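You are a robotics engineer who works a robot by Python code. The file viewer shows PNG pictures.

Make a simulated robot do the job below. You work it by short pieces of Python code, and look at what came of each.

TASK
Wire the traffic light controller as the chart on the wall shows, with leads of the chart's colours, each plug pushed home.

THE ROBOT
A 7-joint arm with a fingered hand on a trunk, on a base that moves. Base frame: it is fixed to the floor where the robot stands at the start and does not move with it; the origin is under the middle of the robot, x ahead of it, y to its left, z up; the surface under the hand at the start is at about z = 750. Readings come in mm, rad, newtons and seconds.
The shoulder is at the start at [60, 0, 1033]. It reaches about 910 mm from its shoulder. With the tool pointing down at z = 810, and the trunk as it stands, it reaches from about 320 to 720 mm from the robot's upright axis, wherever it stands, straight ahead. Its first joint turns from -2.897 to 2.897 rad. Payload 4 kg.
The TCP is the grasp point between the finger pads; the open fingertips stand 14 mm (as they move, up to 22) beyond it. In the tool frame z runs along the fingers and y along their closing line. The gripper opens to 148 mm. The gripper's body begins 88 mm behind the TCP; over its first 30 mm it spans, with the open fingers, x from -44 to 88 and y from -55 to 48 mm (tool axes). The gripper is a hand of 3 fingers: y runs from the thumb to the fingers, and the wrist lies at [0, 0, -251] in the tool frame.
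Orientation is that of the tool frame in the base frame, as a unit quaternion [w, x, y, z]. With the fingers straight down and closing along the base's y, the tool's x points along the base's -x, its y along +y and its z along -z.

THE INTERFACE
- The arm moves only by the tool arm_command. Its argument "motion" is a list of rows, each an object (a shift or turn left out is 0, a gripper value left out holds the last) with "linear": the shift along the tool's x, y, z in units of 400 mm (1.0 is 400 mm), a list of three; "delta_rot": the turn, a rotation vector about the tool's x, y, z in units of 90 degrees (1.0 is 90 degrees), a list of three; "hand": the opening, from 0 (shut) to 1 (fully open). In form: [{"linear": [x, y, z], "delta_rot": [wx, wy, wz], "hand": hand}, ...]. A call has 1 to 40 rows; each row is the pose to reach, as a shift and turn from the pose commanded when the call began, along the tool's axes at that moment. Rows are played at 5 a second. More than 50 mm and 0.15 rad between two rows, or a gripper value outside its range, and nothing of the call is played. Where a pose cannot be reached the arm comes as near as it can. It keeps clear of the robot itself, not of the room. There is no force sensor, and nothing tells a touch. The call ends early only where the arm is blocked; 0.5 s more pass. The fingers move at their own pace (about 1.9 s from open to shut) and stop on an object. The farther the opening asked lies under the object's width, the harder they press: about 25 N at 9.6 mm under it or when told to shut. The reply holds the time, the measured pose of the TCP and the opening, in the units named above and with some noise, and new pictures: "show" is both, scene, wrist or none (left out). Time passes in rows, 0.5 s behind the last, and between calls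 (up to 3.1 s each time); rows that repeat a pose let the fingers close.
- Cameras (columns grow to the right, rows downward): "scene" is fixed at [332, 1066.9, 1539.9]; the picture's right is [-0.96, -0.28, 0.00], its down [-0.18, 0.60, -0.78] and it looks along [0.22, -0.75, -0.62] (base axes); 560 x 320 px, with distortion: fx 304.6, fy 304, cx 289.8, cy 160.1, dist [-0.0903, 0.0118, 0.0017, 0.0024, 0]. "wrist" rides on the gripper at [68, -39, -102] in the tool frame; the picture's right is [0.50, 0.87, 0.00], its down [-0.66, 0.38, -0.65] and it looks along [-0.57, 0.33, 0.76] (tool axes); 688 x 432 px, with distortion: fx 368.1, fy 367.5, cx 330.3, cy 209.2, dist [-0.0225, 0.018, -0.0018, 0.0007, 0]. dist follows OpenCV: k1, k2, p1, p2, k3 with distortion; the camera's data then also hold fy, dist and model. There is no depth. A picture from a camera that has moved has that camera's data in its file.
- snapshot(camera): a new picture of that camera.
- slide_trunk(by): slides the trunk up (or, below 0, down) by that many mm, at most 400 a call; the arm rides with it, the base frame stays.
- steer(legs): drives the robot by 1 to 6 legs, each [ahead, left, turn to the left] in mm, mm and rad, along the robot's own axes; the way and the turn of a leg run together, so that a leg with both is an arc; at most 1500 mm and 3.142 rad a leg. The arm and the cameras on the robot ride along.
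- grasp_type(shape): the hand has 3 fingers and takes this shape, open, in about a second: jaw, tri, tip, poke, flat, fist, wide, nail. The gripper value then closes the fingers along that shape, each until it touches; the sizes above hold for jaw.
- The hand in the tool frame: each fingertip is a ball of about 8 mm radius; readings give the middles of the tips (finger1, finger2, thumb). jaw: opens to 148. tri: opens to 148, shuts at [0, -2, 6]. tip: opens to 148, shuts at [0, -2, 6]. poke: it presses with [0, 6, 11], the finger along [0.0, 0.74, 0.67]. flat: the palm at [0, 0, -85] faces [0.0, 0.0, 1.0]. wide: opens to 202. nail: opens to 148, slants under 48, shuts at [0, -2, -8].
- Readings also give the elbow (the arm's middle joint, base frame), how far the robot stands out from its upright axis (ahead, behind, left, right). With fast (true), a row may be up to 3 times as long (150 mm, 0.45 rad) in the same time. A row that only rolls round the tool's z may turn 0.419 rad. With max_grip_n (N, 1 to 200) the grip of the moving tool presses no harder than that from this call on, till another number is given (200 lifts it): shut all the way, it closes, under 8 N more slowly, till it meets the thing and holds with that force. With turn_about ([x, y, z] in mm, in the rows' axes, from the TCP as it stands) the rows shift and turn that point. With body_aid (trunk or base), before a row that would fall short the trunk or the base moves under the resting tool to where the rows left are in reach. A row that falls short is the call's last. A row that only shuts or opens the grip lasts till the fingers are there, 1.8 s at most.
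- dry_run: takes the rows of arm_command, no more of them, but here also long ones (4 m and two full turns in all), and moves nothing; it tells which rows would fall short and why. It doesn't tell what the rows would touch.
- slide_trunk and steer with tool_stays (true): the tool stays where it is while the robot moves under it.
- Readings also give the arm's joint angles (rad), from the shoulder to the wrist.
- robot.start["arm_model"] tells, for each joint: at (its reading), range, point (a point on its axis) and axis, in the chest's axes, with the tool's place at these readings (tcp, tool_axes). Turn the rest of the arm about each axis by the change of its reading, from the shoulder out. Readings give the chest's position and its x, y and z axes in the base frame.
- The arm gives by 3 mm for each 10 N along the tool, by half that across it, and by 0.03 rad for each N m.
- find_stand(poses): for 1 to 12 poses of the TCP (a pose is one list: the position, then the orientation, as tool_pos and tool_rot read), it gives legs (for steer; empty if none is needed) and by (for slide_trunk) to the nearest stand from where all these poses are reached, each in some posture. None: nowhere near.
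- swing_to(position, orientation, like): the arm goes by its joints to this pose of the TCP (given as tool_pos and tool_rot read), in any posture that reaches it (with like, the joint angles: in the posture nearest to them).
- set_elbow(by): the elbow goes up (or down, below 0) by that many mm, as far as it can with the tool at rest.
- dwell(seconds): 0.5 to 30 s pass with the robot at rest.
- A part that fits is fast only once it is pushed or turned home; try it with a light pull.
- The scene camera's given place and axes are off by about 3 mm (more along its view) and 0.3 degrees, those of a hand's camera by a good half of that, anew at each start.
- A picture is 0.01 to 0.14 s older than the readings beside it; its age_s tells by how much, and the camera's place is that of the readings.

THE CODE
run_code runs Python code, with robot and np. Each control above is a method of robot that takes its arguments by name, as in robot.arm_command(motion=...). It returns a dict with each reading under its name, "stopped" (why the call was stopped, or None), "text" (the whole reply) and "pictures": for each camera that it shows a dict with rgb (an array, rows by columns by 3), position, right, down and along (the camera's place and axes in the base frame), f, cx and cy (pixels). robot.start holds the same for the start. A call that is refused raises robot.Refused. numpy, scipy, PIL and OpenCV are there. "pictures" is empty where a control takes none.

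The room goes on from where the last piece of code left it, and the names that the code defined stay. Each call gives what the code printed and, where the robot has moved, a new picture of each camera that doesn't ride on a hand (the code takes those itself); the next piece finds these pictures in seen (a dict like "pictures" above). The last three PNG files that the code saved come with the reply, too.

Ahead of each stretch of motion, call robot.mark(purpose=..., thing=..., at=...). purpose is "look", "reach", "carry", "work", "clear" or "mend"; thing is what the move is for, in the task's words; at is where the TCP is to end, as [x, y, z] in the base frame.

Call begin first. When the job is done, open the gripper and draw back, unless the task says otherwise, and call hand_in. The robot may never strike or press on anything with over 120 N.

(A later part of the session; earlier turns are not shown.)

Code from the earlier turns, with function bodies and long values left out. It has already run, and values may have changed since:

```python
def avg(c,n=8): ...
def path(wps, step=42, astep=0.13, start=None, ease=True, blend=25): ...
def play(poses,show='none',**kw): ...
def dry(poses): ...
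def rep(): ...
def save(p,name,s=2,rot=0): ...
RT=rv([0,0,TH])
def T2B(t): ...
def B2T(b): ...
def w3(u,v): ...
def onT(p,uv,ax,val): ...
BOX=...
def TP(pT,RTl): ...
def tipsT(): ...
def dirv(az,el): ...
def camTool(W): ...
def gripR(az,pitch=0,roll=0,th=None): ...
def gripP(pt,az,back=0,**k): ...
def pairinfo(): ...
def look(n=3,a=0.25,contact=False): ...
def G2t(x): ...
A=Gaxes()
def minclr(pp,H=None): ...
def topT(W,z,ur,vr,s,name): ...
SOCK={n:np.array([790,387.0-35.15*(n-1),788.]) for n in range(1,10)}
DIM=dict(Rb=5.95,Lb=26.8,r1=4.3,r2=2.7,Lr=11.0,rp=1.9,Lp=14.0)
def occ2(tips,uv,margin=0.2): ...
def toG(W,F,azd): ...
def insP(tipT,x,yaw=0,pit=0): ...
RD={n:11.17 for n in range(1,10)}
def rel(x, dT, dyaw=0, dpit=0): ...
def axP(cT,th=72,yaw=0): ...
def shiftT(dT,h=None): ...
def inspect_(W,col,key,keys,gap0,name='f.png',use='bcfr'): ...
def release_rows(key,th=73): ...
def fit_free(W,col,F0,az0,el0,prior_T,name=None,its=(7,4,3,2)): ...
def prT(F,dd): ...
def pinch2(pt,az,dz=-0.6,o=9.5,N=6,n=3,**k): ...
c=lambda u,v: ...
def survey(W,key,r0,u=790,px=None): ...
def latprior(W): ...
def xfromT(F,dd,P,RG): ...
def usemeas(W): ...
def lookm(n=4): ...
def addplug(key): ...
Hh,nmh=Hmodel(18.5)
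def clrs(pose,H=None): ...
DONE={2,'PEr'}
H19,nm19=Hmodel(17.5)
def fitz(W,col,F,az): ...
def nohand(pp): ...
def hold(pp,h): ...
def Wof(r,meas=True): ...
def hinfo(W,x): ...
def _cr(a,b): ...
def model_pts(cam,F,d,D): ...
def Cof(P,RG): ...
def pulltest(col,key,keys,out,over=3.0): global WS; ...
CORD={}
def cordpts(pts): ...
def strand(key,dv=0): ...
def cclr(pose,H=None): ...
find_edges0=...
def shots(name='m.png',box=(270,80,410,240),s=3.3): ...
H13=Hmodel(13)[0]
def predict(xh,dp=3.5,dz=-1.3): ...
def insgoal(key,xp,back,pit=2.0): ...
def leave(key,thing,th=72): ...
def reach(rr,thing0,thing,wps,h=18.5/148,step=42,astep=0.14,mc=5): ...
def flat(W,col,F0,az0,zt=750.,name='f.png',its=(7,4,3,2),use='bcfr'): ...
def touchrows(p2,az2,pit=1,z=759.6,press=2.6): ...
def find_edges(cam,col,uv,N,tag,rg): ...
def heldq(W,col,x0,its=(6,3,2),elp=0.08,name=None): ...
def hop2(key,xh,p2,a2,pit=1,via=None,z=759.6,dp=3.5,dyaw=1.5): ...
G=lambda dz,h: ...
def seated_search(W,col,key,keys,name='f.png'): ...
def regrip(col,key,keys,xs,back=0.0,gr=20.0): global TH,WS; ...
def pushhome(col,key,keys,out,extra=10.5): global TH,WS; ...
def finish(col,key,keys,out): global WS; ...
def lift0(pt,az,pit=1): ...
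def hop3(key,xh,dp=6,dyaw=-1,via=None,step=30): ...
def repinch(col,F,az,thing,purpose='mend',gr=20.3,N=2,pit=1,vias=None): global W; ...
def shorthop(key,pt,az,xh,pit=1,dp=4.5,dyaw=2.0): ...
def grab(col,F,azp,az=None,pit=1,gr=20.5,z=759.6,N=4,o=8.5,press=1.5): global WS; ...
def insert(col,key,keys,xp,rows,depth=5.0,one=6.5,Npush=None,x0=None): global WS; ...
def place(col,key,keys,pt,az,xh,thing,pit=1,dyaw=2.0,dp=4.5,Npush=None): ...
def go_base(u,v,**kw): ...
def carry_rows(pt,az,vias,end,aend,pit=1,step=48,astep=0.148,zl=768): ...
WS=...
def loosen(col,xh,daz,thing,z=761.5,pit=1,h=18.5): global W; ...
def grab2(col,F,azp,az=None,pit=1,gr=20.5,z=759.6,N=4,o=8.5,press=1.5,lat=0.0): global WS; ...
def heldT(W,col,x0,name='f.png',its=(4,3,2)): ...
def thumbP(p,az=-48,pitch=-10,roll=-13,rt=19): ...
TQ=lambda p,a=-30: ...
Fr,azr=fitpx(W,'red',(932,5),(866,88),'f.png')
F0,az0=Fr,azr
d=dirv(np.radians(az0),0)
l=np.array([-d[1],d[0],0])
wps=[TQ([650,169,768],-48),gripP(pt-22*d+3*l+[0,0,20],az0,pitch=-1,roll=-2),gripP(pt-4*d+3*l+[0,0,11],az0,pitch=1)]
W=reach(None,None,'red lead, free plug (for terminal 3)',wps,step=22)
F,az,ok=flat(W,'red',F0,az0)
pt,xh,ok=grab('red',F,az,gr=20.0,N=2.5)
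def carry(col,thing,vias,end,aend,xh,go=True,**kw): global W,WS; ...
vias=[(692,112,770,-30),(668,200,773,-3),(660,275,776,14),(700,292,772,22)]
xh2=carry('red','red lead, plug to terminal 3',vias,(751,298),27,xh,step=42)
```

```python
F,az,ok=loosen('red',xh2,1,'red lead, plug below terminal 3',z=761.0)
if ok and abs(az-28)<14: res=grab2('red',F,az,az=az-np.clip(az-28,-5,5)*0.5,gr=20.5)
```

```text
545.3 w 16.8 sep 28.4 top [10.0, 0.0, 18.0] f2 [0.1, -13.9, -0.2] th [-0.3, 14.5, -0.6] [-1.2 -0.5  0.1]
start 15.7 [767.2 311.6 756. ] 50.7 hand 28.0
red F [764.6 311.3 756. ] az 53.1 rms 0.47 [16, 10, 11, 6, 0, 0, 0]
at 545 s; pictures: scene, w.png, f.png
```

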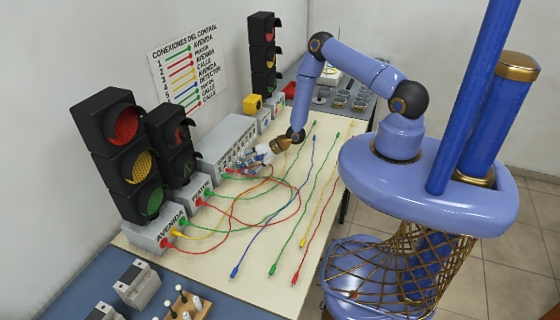

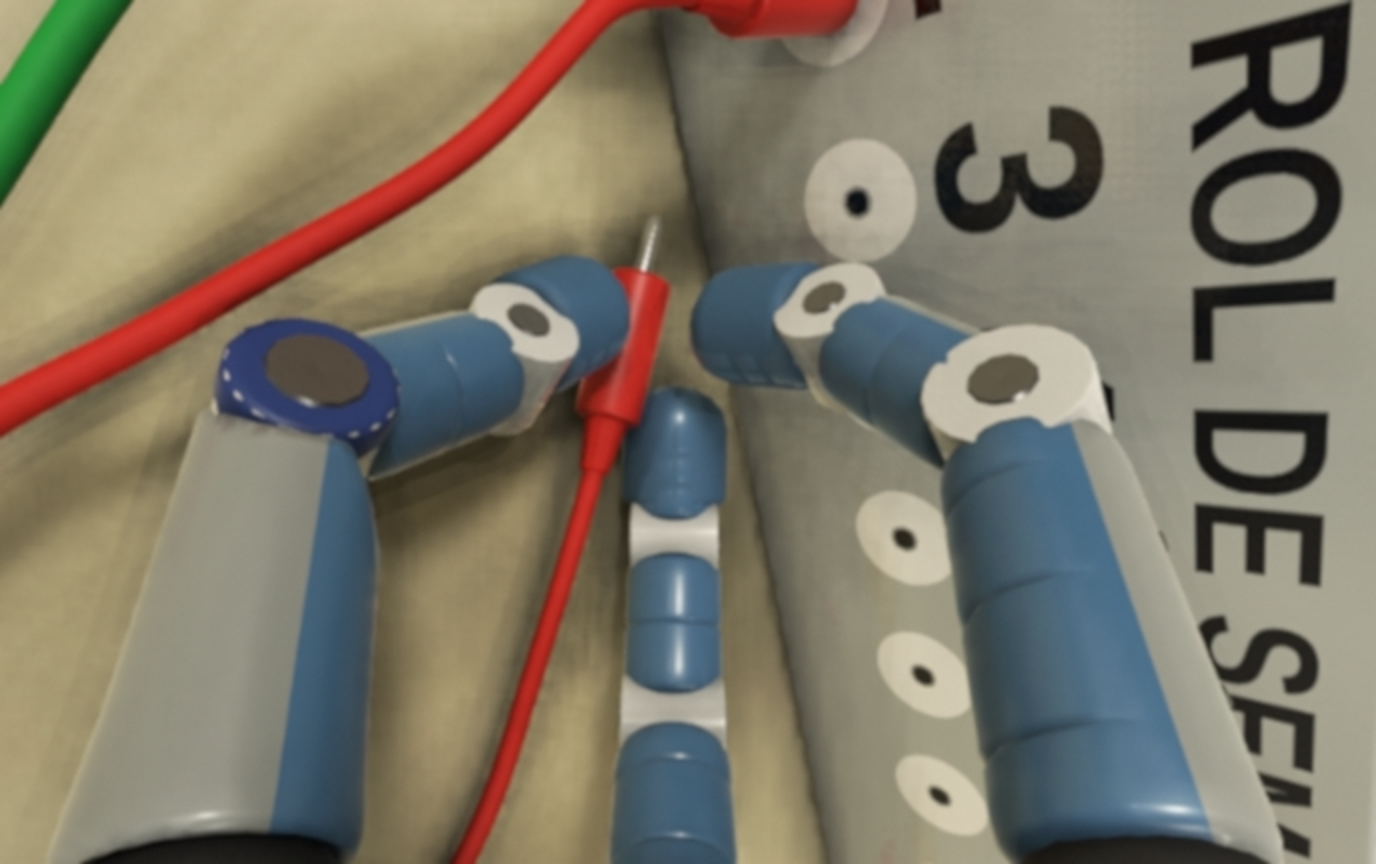

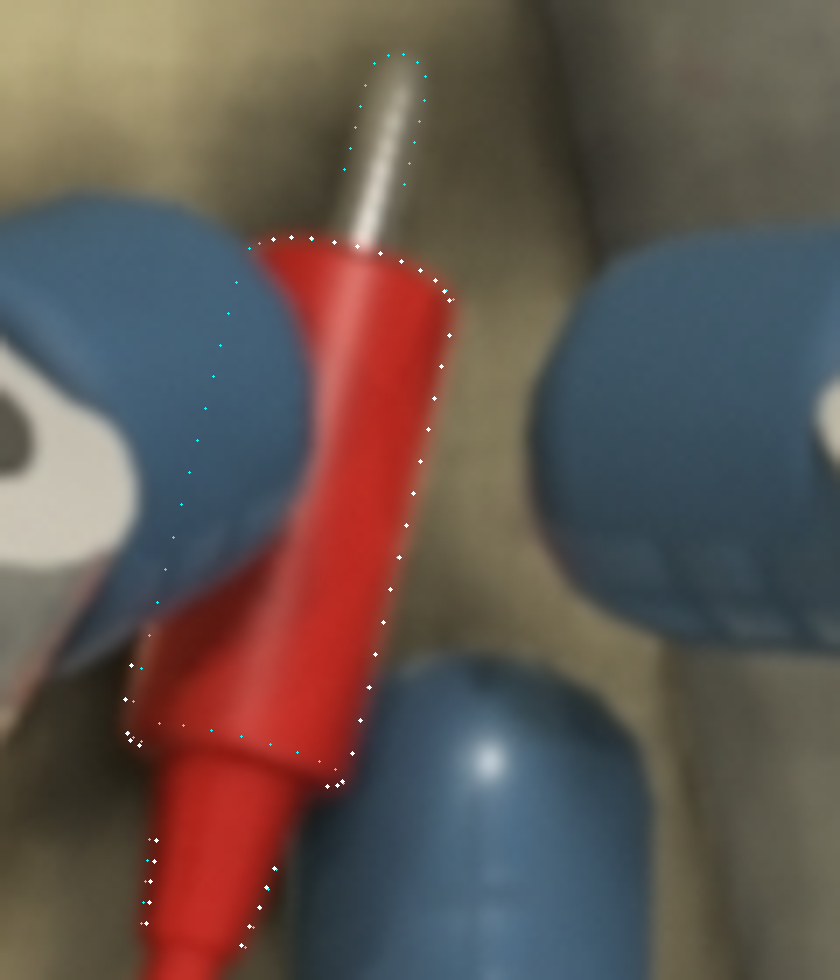

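```python
def refit(col,c_,azs):
    p,R=W['tcp']; cm=camTool(W); best=None
    for a in azs:
        for dl in (-4,-2,0,2,4):
          for dg in (18,21,24):
            d=dirv(np.radians(a),0); Fc=c_+dg*d+dl*np.array([-d[1],d[0],0]); Fc[2]=756; x=toG(W,Fc,a)
            uv,N,tag=model_pts(cm,G2t(x[:3]),A@dirv(x[3],x[4]),DIM); m=np.isin(tag,list('bcfr'))&~occ2(W['tips'],uv)
            e=find_edges0(cm,col,uv[m],N[m],tag[m],3); sc=np.nansum(np.exp(-e**2/4))
            if best is None or sc>best[0]: best=(sc,Fc,a)
    print('start',round(best[0],1),best[1].round(1),round(best[2],1)); return flat(W,col,best[1],best[2],its=(5,3,2))
c_=F-20.5*dirv(np.radians(az),0); c_[2]=760.8
pp=path([gripP(c_,52,pitch=1)],step=5,astep=0.145,ease=False); print(minclr(pp,H19),dry(pp)[:22])
play(nohand(pp)); W=look(2); save(W,'w.png',2); print(pairinfo(),W['res'].round(1)); F,az,ok=refit('red',c_,range(48,86,4))
```

```text
17.5 every row is in reach

w 18.8 sep 29.9 top [14.0, 0.0, 18.9] f2 [0.3, -14.1, -1.0] th [-0.3, 15.8, -2.0] [0.2 0.1 0.1]
start 29.1 [764.  312.3 756. ] 56
red F [763.6 311.  756. ] az 55.3 rms 0.31 [17, 10, 13, 6, 0, 0, 0]
at 547 s; pictures: scene, w.png, f.png
```

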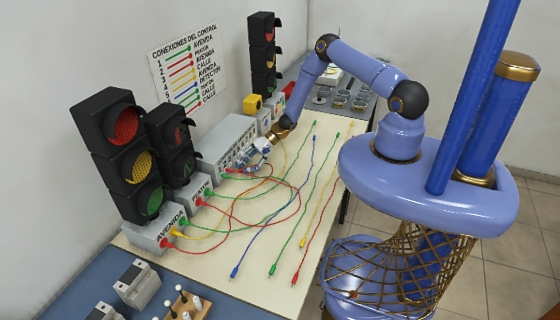

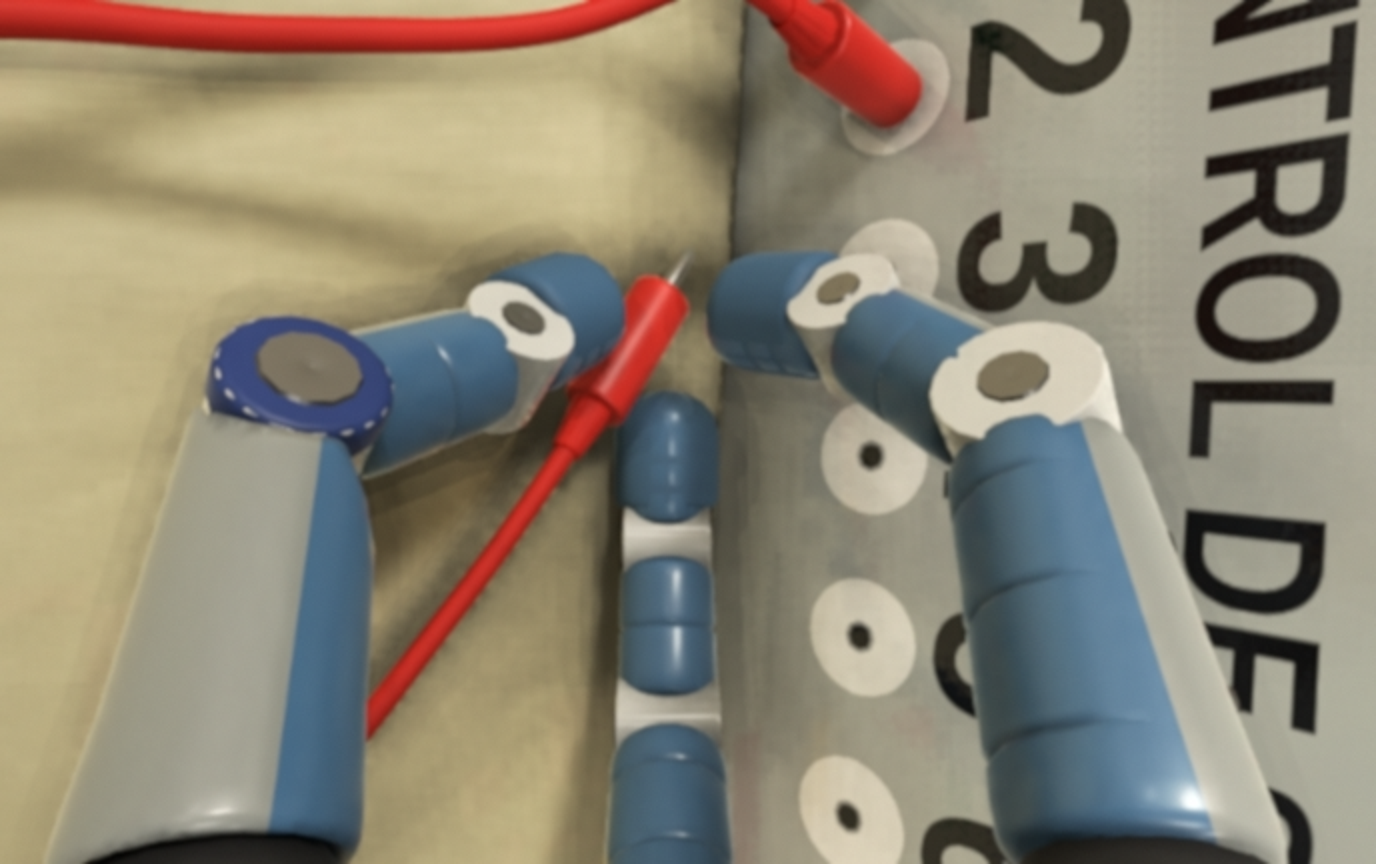

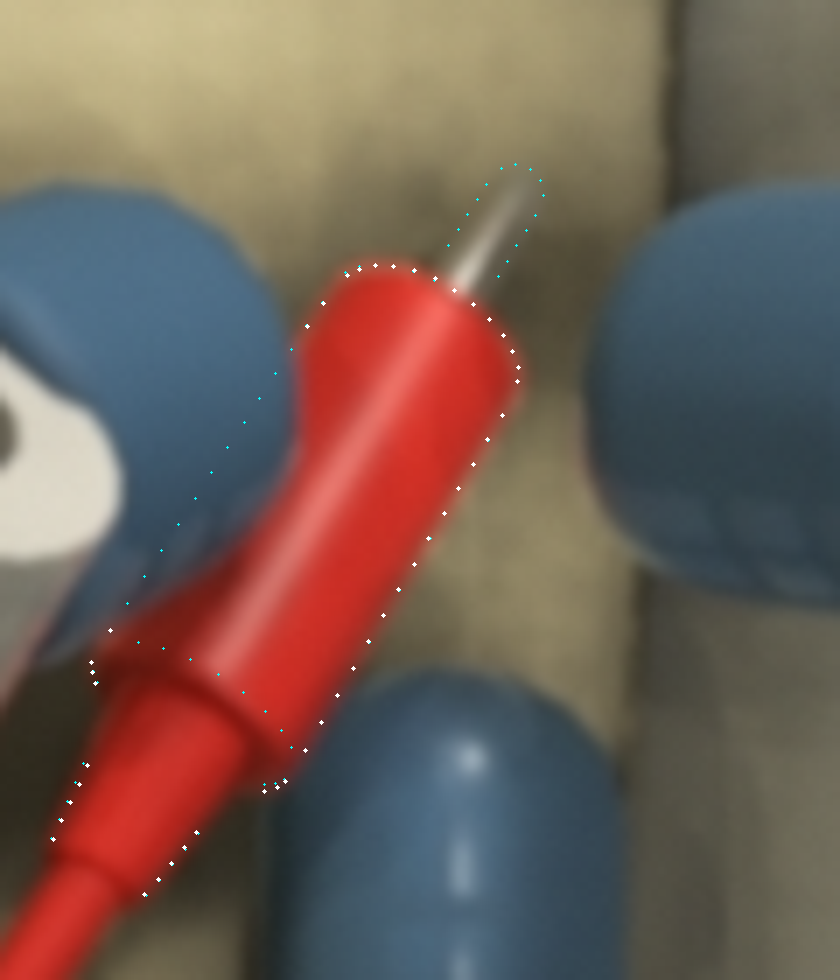

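```python
pt,az,xh=grab2('red',F,az,az=az+1,gr=20.5)
def turn_on_table(col,pt,az,xh,p2,a2,z=759.3,thing=''):
    global W
    p2=np.array([p2[0],p2[1],z]); rows=path([gripP(p2,a2,pitch=1)],start=gripP(np.r_[pt[:2],z],az,pitch=1),step=14,astep=0.146,ease=False)
    print(len(rows),minclr(rows,H13)); robot.mark(purpose='carry',thing=thing,at=rows[-1][0].round(0).tolist())
    r=play(nohand(rows),show='wrist'); W=Wof(r); print(r['time_s'],pairinfo(),W['res'].round(1)); save(W,'w.png',2)
    x0=xh.copy(); x0[3]+=0.05; x0[1]+=1; x=heldT(W,col,x0,its=(7,4,2)); p2[2]=759.6; return p2,a2,x
res=turn_on_table('red',pt,az,xh,(750,300),24,thing='red lead, plug to terminal 3')
```

```text
down 547.1 w 18.8 sep 29.9 top [14.0, 0.0, 18.9] f2 [0.3, -14.1, -1.0] th [-0.3, 15.8, -2.0]
shut 548.5 w 13.0 sep 23.4 top [6.1, 0.4, 14.6] f2 [1.4, -12.0, 2.5] th [0.3, 11.4, 1.2] [ 1.  -0.2 -0. ]
F [20.57 -0.65 -3.33] az,el [ 2.4 -1. ] [] sd [0.36 0.27 0.4 ] [0.4 0.5] rms 0.3 [6, 10, 7, 3, 0, 2, 5] {'b': 0.12, 'c': 0.12, 'f': -0.04, 'r': -0.66, 'p': -0.17, 't': 0.04}
   axis at pair [ 0.8 -1.5 -3. ] h 4.8
4 21.0
549.8 w 13.0 sep 23.9 top [6.1, 0.4, 14.6] f2 [0.4, -11.6, 2.2] th [0.0, 12.2, 0.1] [-0.2 -0.3 -0. ]
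F [20.07  0.82 -3.16] az,el [ 4.3 -0.5] [] sd [0.35 0.25 0.37] [0.8 1.1] rms 0.27 [7, 10, 9, 3, 0, 0, 0] {'b': -0.03, 'c': 0.04, 'f': -0.03, 'r': -0.26}
   axis at pair [ 0.2 -0.7 -3. ] h 4.1
at 550 s; pictures: scene, w.png, f.png
```

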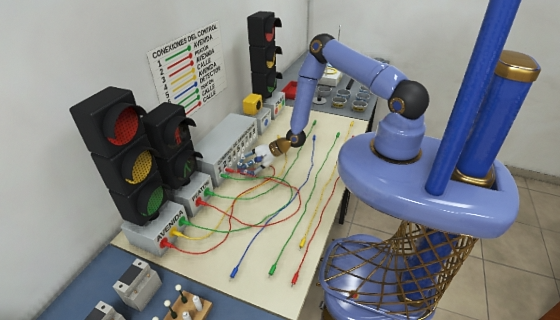

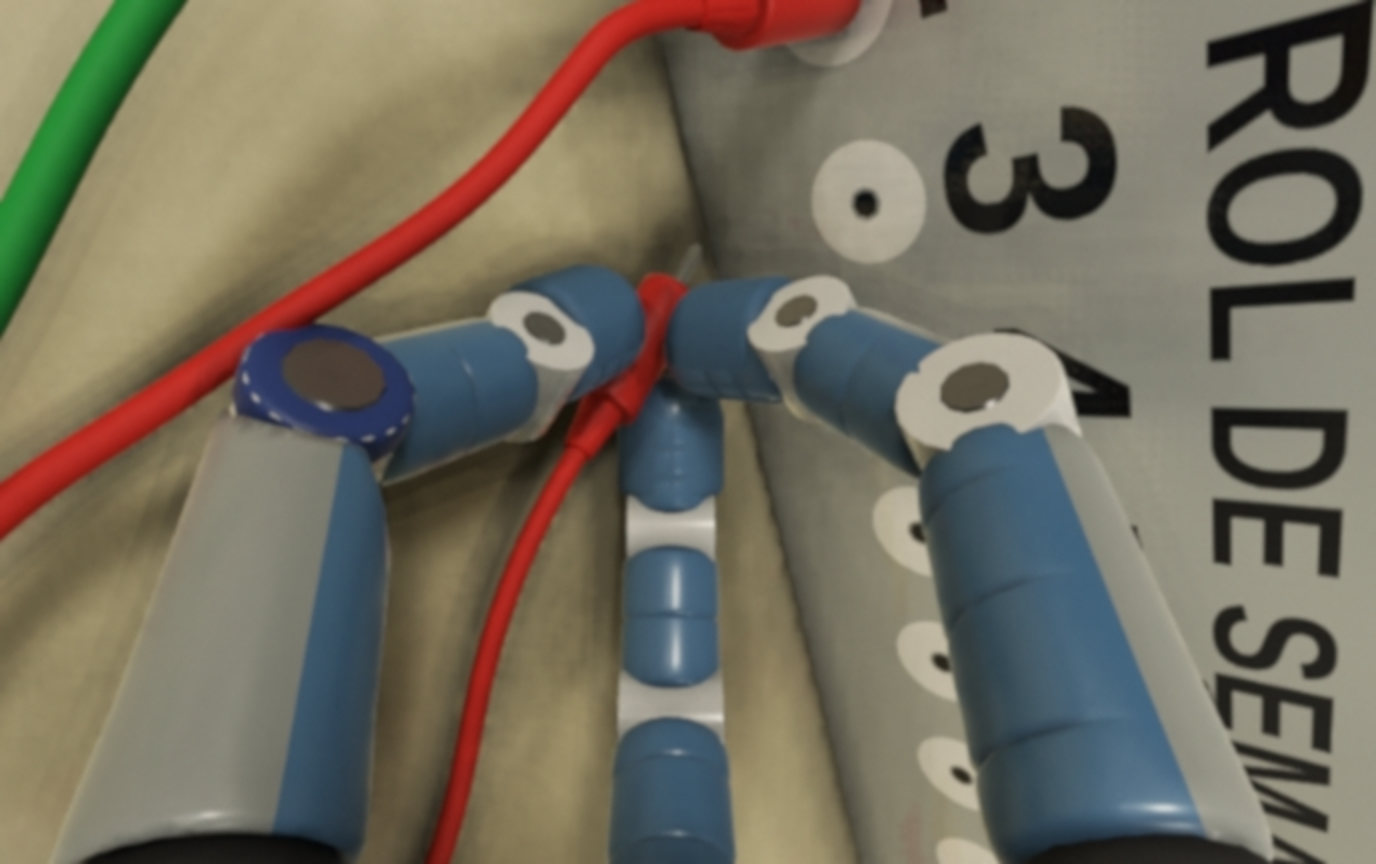

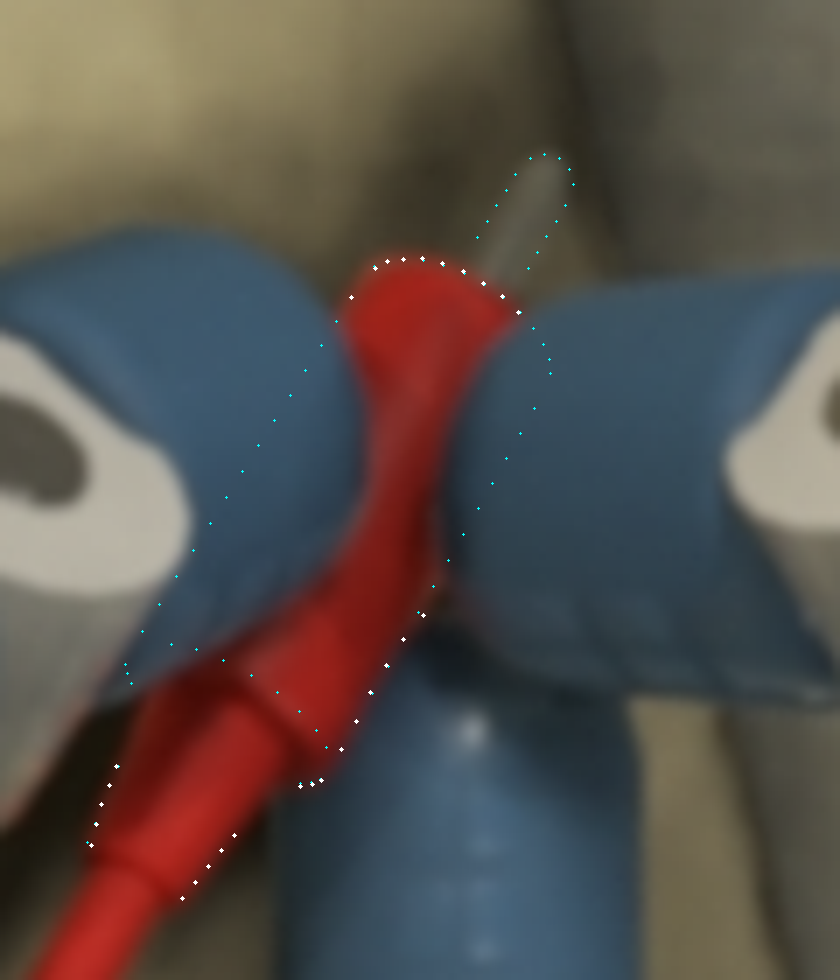

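```python
pt,az,xh=res
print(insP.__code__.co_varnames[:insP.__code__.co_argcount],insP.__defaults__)
rows,xp,goal=shorthop(3,pt,az,xh,1,dyaw=3.5,dp=6.5); print([clrs(q,H13) for q in rows]); q=(goal[0]+T2B(np.array([12,0,0.])),goal[1]); print(clrs(q,H13),cclr(q,H13))
```

```text
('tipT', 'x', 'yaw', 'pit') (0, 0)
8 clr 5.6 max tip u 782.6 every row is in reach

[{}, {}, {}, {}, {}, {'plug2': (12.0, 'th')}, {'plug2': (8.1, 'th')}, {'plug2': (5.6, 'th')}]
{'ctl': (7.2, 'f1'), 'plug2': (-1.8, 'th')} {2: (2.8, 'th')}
at 550 s; pictures: scene
```

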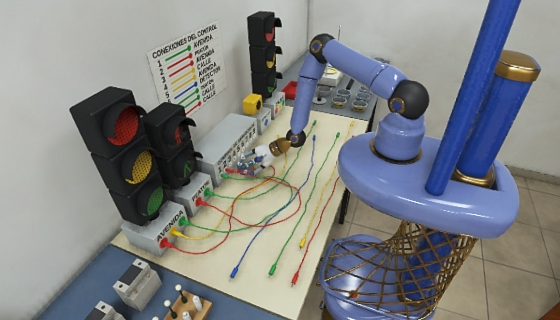

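```python
PYAW=4
def insgoal(key,xp,back,pit=2.0): return insP(SOCK[key]+[-back,0.3,0.2],xp,yaw=PYAW,pit=pit)
def addplug(key):
    s_=SOCK[key]; BOX['plug%s'%key]=([s_[0]-27,s_[1]-6,s_[2]-5],[s_[0],s_[1]+6,s_[2]+5]); BOX['rel%s'%key]=([s_[0]-38,s_[1]-3.3,s_[2]-3],[s_[0]-27,s_[1]+3.3,s_[2]+3])
for k in DONE: addplug(k)
g=insgoal(3,xp,7,1); RG=RT.T@g[1]@A; print('hand heading',np.degrees(np.arctan2(RG[1,0],RG[0,0])).round(1),'plug',np.degrees(xp[3]).round(1))
if np.degrees(np.arctan2(RG[1,0],RG[0,0]))>-6: out=place('red',3,[3],pt,az,xh,'red lead, plug to terminal 3',pit=1,dyaw=3.5,dp=6.5)
```

```text
hand heading -3.8 plug 7.8
7 clr 11.0 max tip u 782.7 every row is in reach

551.7 w 11.8 sep 18.5 top [8.0, 1.5, 14.7] f2 [0.2, -8.4, 3.6] th [-0.0, 10.0, 1.8]
F [20.97  1.93 -3.86] az,el [9.8 7.2] [] sd [3.73 1.46 3.91] [5.5 6.3] rms 0.53 [0, 0, 0, 0, 0, 0, 3] {'t': 0.1}
   axis at pair [ 0.1 -1.7 -6.5] h 9.2
NO PLUG FIT
at 552 s; pictures: scene, m.png, w.png
```

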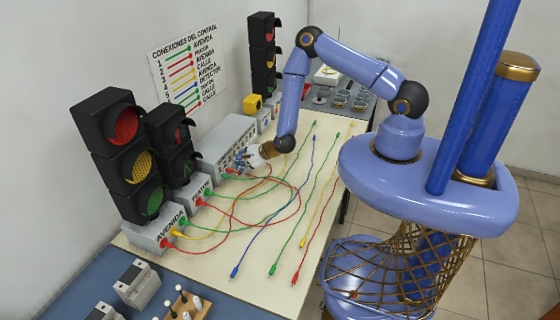

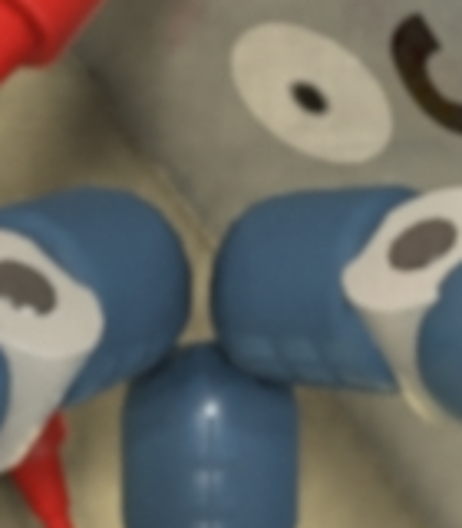

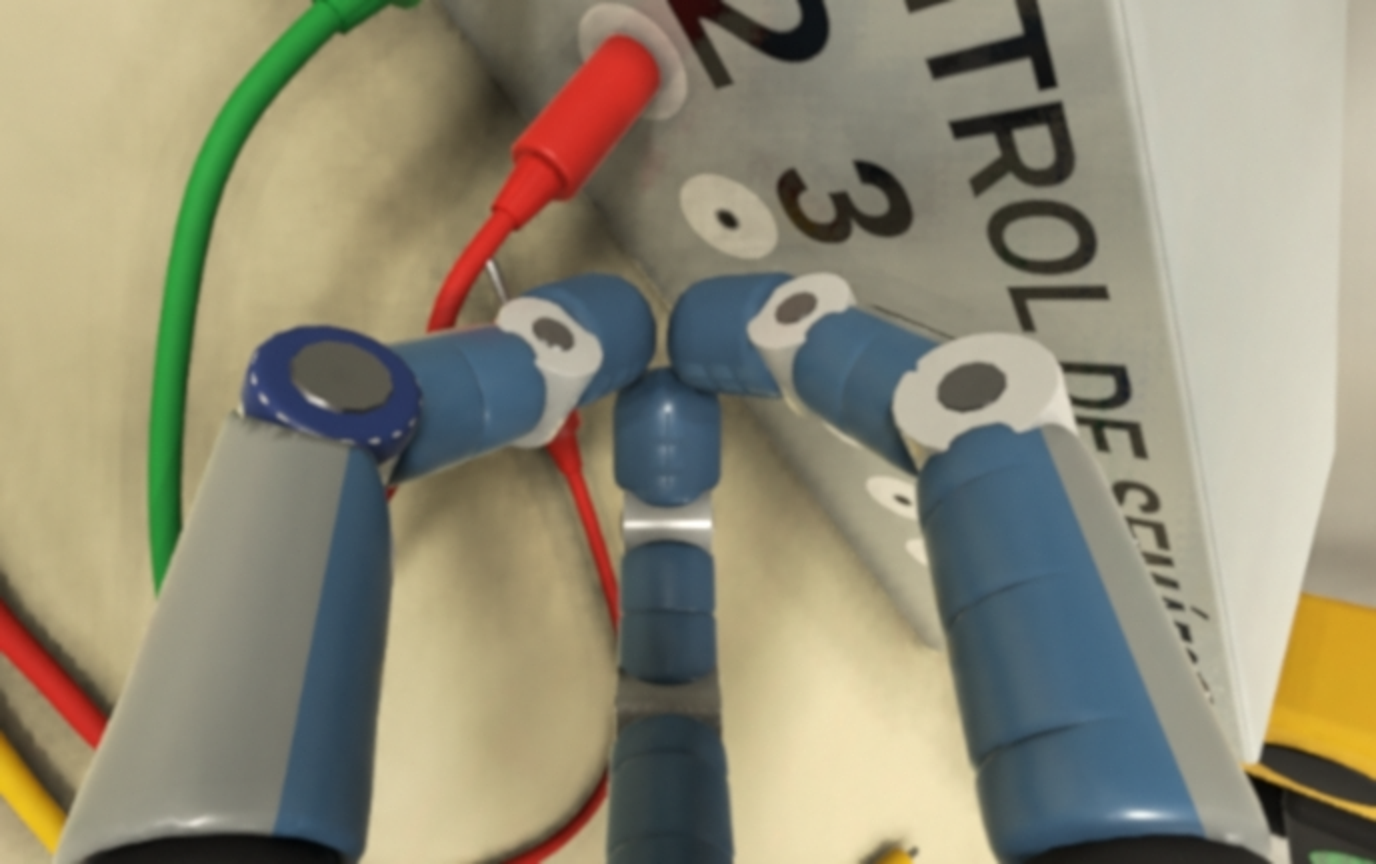

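```python
W=look(3); save(W,'w.png',2); print(onT(W,[w3(490,260),w3(505,300),w3(572,470),w3(562,425)],2,756).round(1).tolist())
print(onT(W,[w3(*p) for p in [(590,520),(615,620),(600,795),(560,835),(515,860)]],2,752)[:,:2].round(0).tolist())
S=avg('scene',8); topT(S,754,(430,830),(-120,560),2.0,'t.png')
```

```text
[[758.9, 335.8, 756.0], [755.3, 327.9, 756.0], [738.3, 288.9, 756.0], [744.5, 298.3, 756.0]]
[[733.0, 273.0], [718.0, 248.0], [679.0, 218.0], [666.0, 224.0], [657.0, 234.0]]
at 552 s; pictures: w.png, t.png
```

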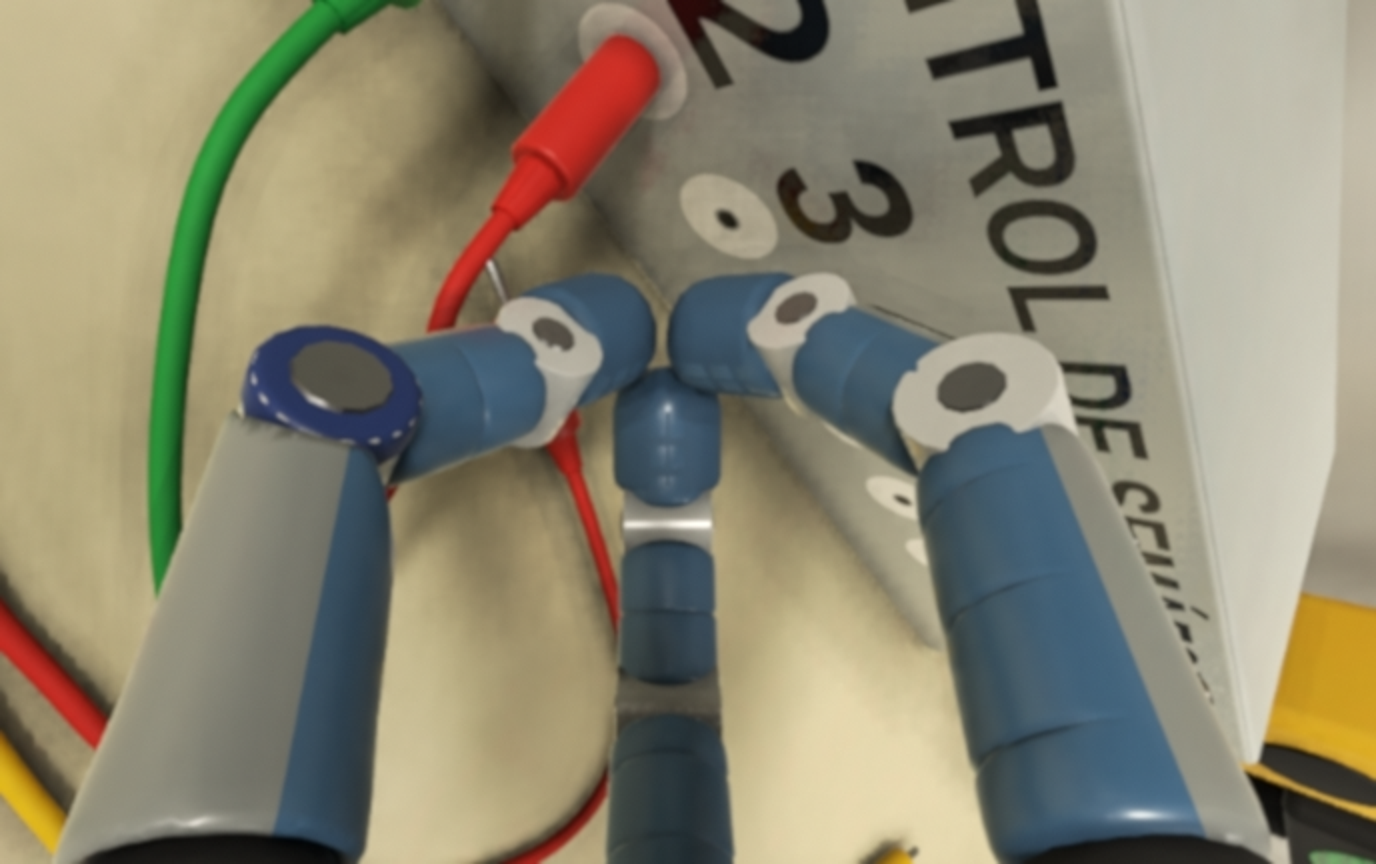

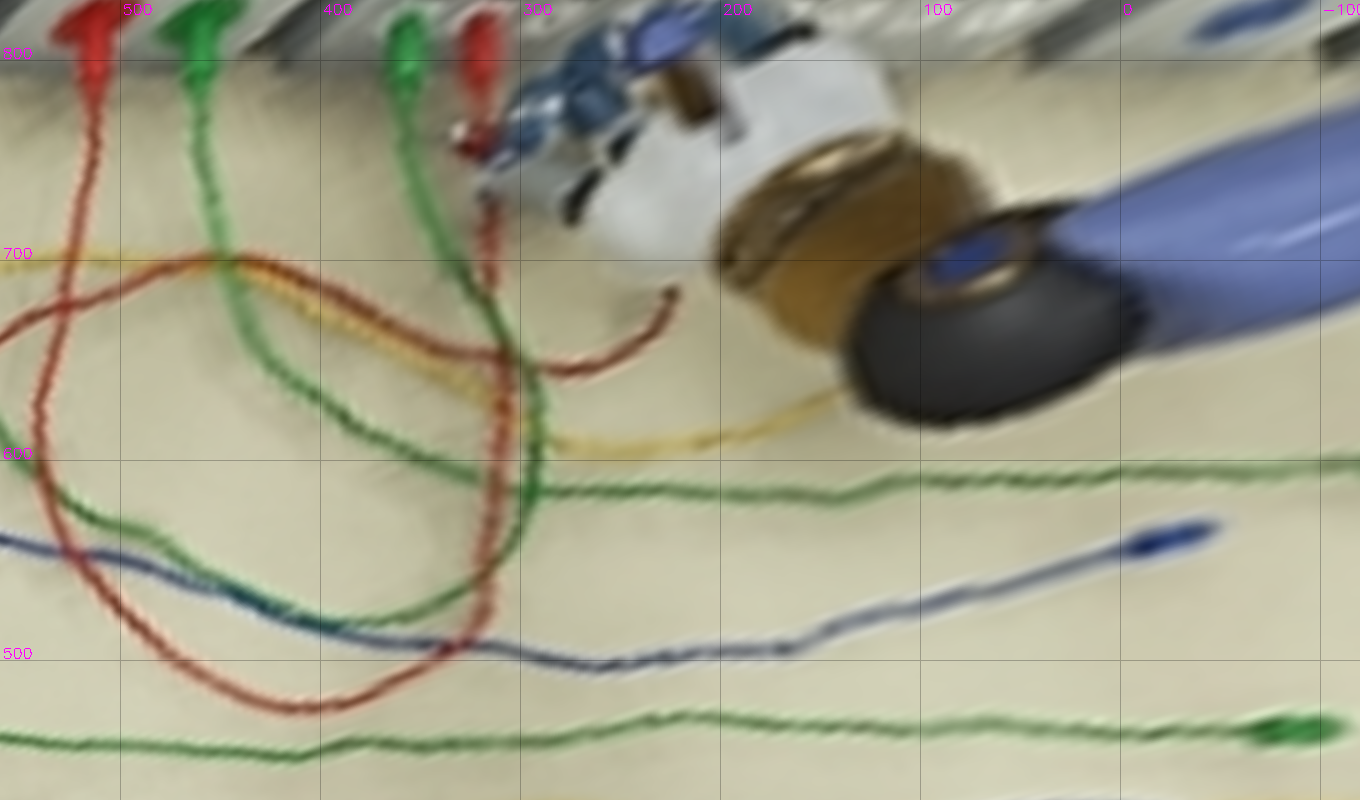

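```python
def f2P(p,az=40,pitch=-12,roll=18,rt=17.2):
    R=gripR(az,pitch=pitch,roll=roll); return TP(np.array(p,float)-R@np.array([-0.866*rt,0.5*rt,6.]),R)
for a in (30,40,50):
    q=f2P([676,272,758],a); X=B2T(q[0]+H19[:,:3]@q[1].T); low=X[:,2]-H19[:,3]
    print(a,clrs(q,H19),cclr(q),{k:round(float(low[nmh==k].min()),1) for k in ('th','f2','f1','palm')})
    for k in ('f2','th'):
        m=nmh==k; print('  ',k,np.c_[X[m][:,:2],low[m]][::-3].round(0).tolist())
wps=[gripP([725,300,800],8,pitch=-2,roll=4),f2P([680,268,778],36),f2P([678,268,767],40)]
pp=hold(path(wps,step=30,astep=0.14,blend=10),18.5/148); print(len(pp),minclr(pp,H19),[cclr(q) for q in pp],dry(pp+[f2P([580,270,758])]))
```

```text
30 {} {2: (5.7, 'th'), 1: (0.7, 'th')} {'th': 759.5, 'f2': 749.3, 'f1': 771.1, 'palm': 800.0}
   f2 [[676.0, 272.0, 749.0], [670.0, 260.0, 752.0], [666.0, 252.0, 754.0], [657.0, 235.0, 759.0], [651.0, 225.0, 762.0], [637.0, 216.0, 785.0]]
   th [[663.0, 298.0, 759.0], [651.0, 297.0, 766.0], [644.0, 297.0, 771.0], [628.0, 295.0, 780.0], [617.0, 294.0, 786.0], [608.0, 275.0, 806.0]]
40 {} {2: (7.9, 'th'), 1: (1.6, 'th')} {'th': 759.5, 'f2': 749.3, 'f1': 771.1, 'palm': 800.0}
   f2 [[676.0, 272.0, 749.0], [672.0, 259.0, 752.0], [670.0, 250.0, 754.0], [664.0, 233.0, 759.0], [660.0, 221.0, 762.0], [647.0, 210.0, 785.0]]
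   th [[659.0, 295.0, 759.0], [647.0, 293.0, 766.0], [640.0, 291.0, 771.0], [625.0, 286.0, 780.0], [614.0, 283.0, 786.0], [608.0, 263.0, 806.0]]
50 {} {2: (10.8, 'th'), 1: (3.0, 'th')} {'th': 759.5, 'f2': 749.3, 'f1': 771.1, 'palm': 800.0}
   f2 [[676.0, 272.0, 749.0], [675.0, 258.0, 752.0], [674.0, 249.0, 754.0], [671.0, 231.0, 759.0], [669.0, 219.0, 762.0], [658.0, 206.0, 785.0]]
   th [[655.0, 292.0, 759.0], [644.0, 287.0, 766.0], [637.0, 285.0, 771.0], [623.0, 277.0, 780.0], [613.0, 273.0, 786.0], [611.0, 252.0, 806.0]]
8 17.0 [{2: (8.7, 'th')}, {}, {}, {}, {}, {}, {}, {1: (11.0, 'th')}] every row is in reach
fingertips at the last pose, as now bent (base frame): [[605.0, 235.0, 775.0], [600.0, 225.0, 764.0], [589.0, 240.0, 769.0]]
at 552 s; pictures: scene
```

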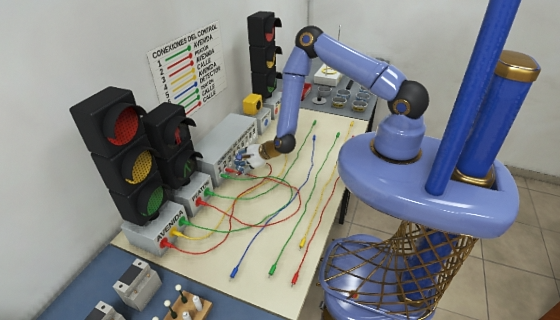

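```python
wps=[gripP([725,300,800],8,pitch=-2,roll=4),f2P([683,260,778],36),f2P([680,260,766],40)]
pp=hold(path(wps,step=30,astep=0.14,blend=10),18.5/148)
rows=[f2P([679,260,760.5]),f2P([675,260,758.3])]; rows+=path([f2P([590,264,758.2])],start=rows[-1],step=17)
robot.mark(purpose='mend',thing='red lead: open the bend of its cord',at=rows[-1][0].round(0).tolist())
play(pp+nohand(rows),max_grip_n=200); rep(); print(tipsT().round(1).tolist())
W=look(2,a=0); usemeas(W); save(W,'w.png',2); S=avg('scene',6); topT(S,754,(430,830),(-120,560),2.0,'t.png')
```

```text
t 555.6 pos [606.7, 224.1, 773.2] err [0.2 0.9 0.7] rerr [-0.005  0.003 -0.004] w 17.8 tips [[15.1, 8.6, 6.7], [-13.4, 9.4, 5.6], [-0.2, -16.9, 6.0]] q [1.077, 1.265, 0.616, 2.244, -0.993, -0.241, 0.688] base [171.9, 236.1, -0.092]
[[600.5, 283.6, 779.9], [591.1, 265.0, 760.3], [573.7, 287.6, 767.8]]
at 556 s; pictures: scene, w.png, t.png
```

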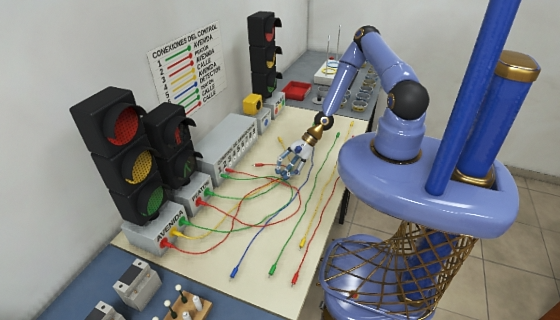

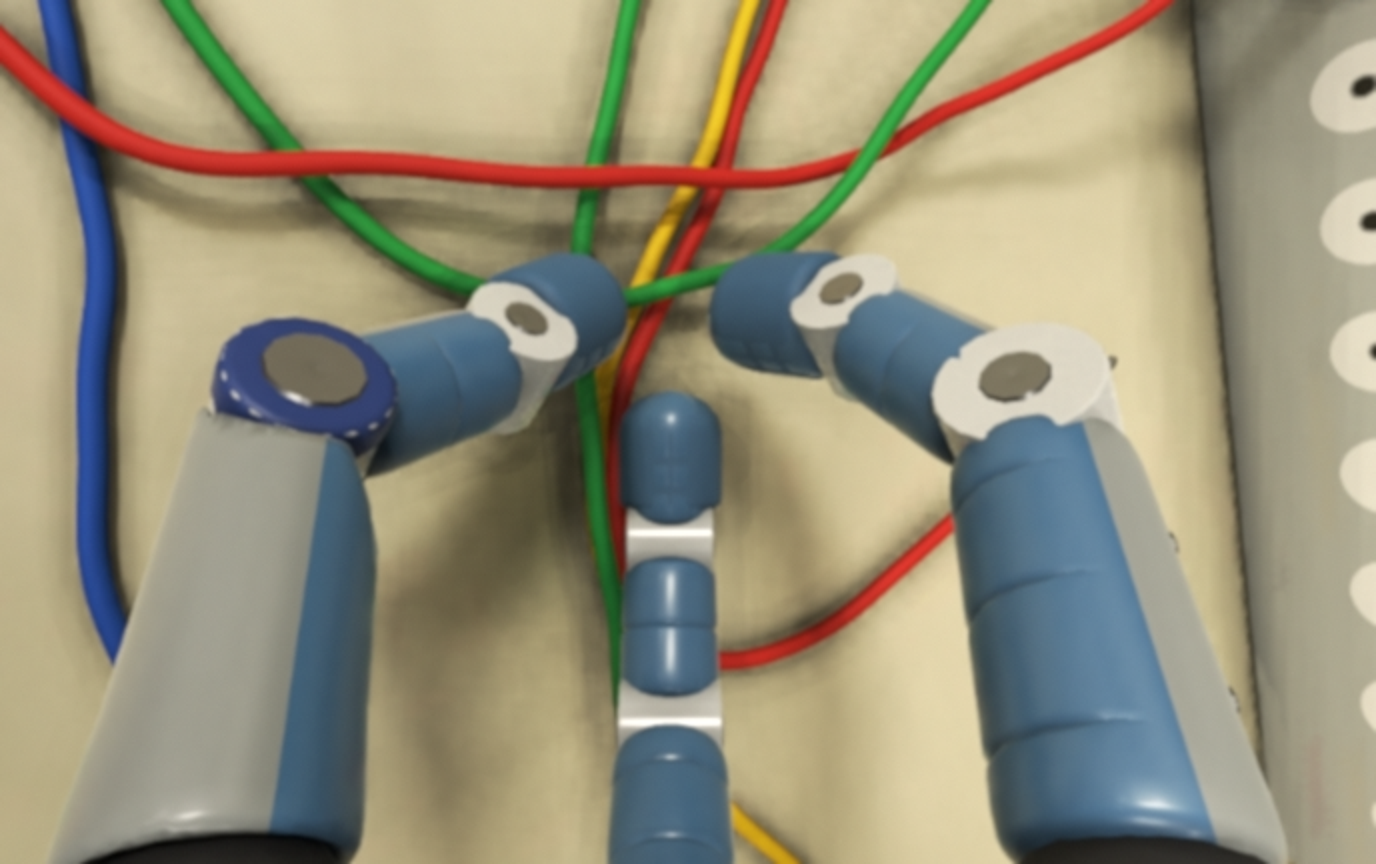

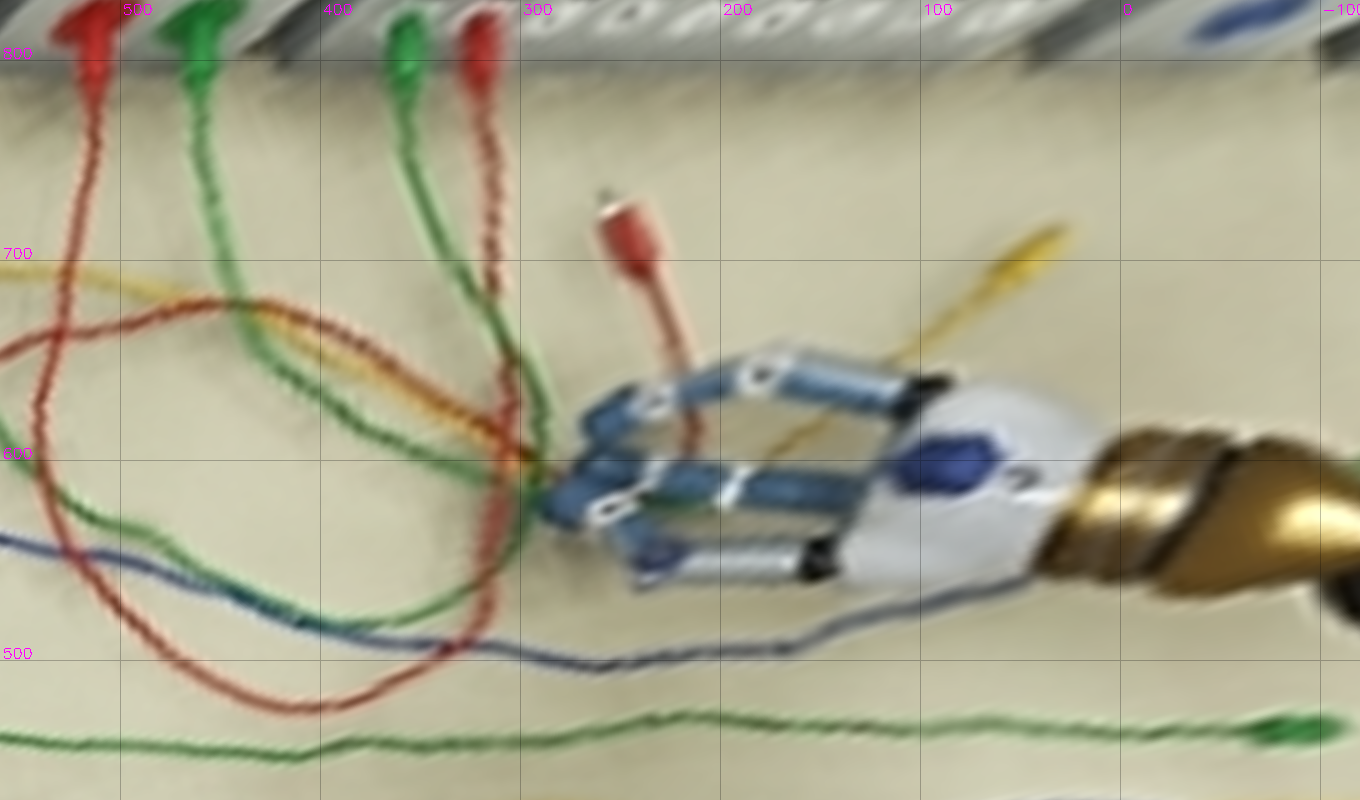

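```python
def above(col,F0,az0,thing,vias,purpose='reach',step=30,rr=None,thing0=None,astep=0.145,off=(-4,3,11),mc=4):
    global W
    d=dirv(np.radians(az0),0); l=np.array([-d[1],d[0],0]); pt=np.array(F0,float)-20*d; pt[2]=759.6
    g=gripP(pt+off[0]*d+off[1]*l+[0,0,off[2]],az0,pitch=1)
    pp=hold(path(vias+[g],start=rr[-1][:2] if rr else None,step=step,astep=astep,blend=12),18.5/148); c=minclr(pp,H19); t=dry((rr or [])+pp)
    print(len(pp),'clr',c,[cclr(q) for q in pp if cclr(q)],t[:22])
    if c<mc or not t.startswith('every row'): print('NOT PLAYED',t); return None
    if rr: robot.mark(purpose='clear',thing=thing0,at=rr[-1][0].round(0).tolist()); play(rr,max_grip_n=200)
    robot.mark(purpose=purpose,thing=thing,at=g[0].round(0).tolist()); play(pp,max_grip_n=200); rep()
    W=look(2); save(W,'w.png',2); print(W['res'].round(1)); return search_flat(col,F0,az0)
def search_flat(col,F0,az0,span=12,da=12):
    cm=camTool(W); best=None; d0=dirv(np.radians(az0),0); l0=np.array([-d0[1],d0[0],0])
    def sc_(Fc,a,rg):
        x=toG(W,Fc,a); uv,N,tag=model_pts(cm,G2t(x[:3]),A@dirv(x[3],x[4]),DIM); m=np.isin(tag,list('bcfr'))&~occ2(W['tips'],uv)&(uv[:,0]>12)&(uv[:,0]<675)&(uv[:,1]>12)&(uv[:,1]<420)
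        if m.sum()<8: return 0
        e=find_edges0(cm,col,uv[m],N[m],tag[m],rg); return np.nansum(np.exp(-e**2/(rg*1.5)))
    for a in np.arange(az0-da,az0+da+1,6):
        for dl in np.arange(-span,span+1,3):
            for dg in np.arange(-span,span+1,4):
                Fc=np.array(F0,float)+dg*d0+dl*l0; Fc[2]=756; s_=sc_(Fc,a,4)
                if best is None or s_>best[0]: best=(s_,Fc,a)
    print('start',round(best[0],1),best[1].round(1),round(best[2],1)); return flat(W,col,best[1],best[2],its=(6,4,3,2))
o=above('red',[721,254,756],22,'red lead, plug for terminal 3',[f2P([596,262,772],40),gripP([670,236,786],26,pitch=-1,roll=3)],purpose='mend',off=(-5,4,14))
```

```text
6 clr 72.3 [] every row is in reach

t 557.2 pos [713.8, 188.2, 781.1] err [-0.6  0.4 -1.6] rerr [0.007 0.003 0.001] w 17.8 tips [[15.1, 8.6, 6.7], [-15.0, 8.4, 6.2], [-0.2, -16.9, 6.0]] q [0.803, 1.285, 0.496, 2.162, -0.565, -0.829, 0.396] base [171.9, 236.1, -0.092]
[ 0.1  0.  -0.1]
start 26.6 [718.4 249.7 756. ] 28
red F [716.4 249.1 756. ] az 29.5 rms 0.6 [17, 10, 8, 6, 0, 0, 0]
at 557 s; pictures: scene, w.png, f.png
```

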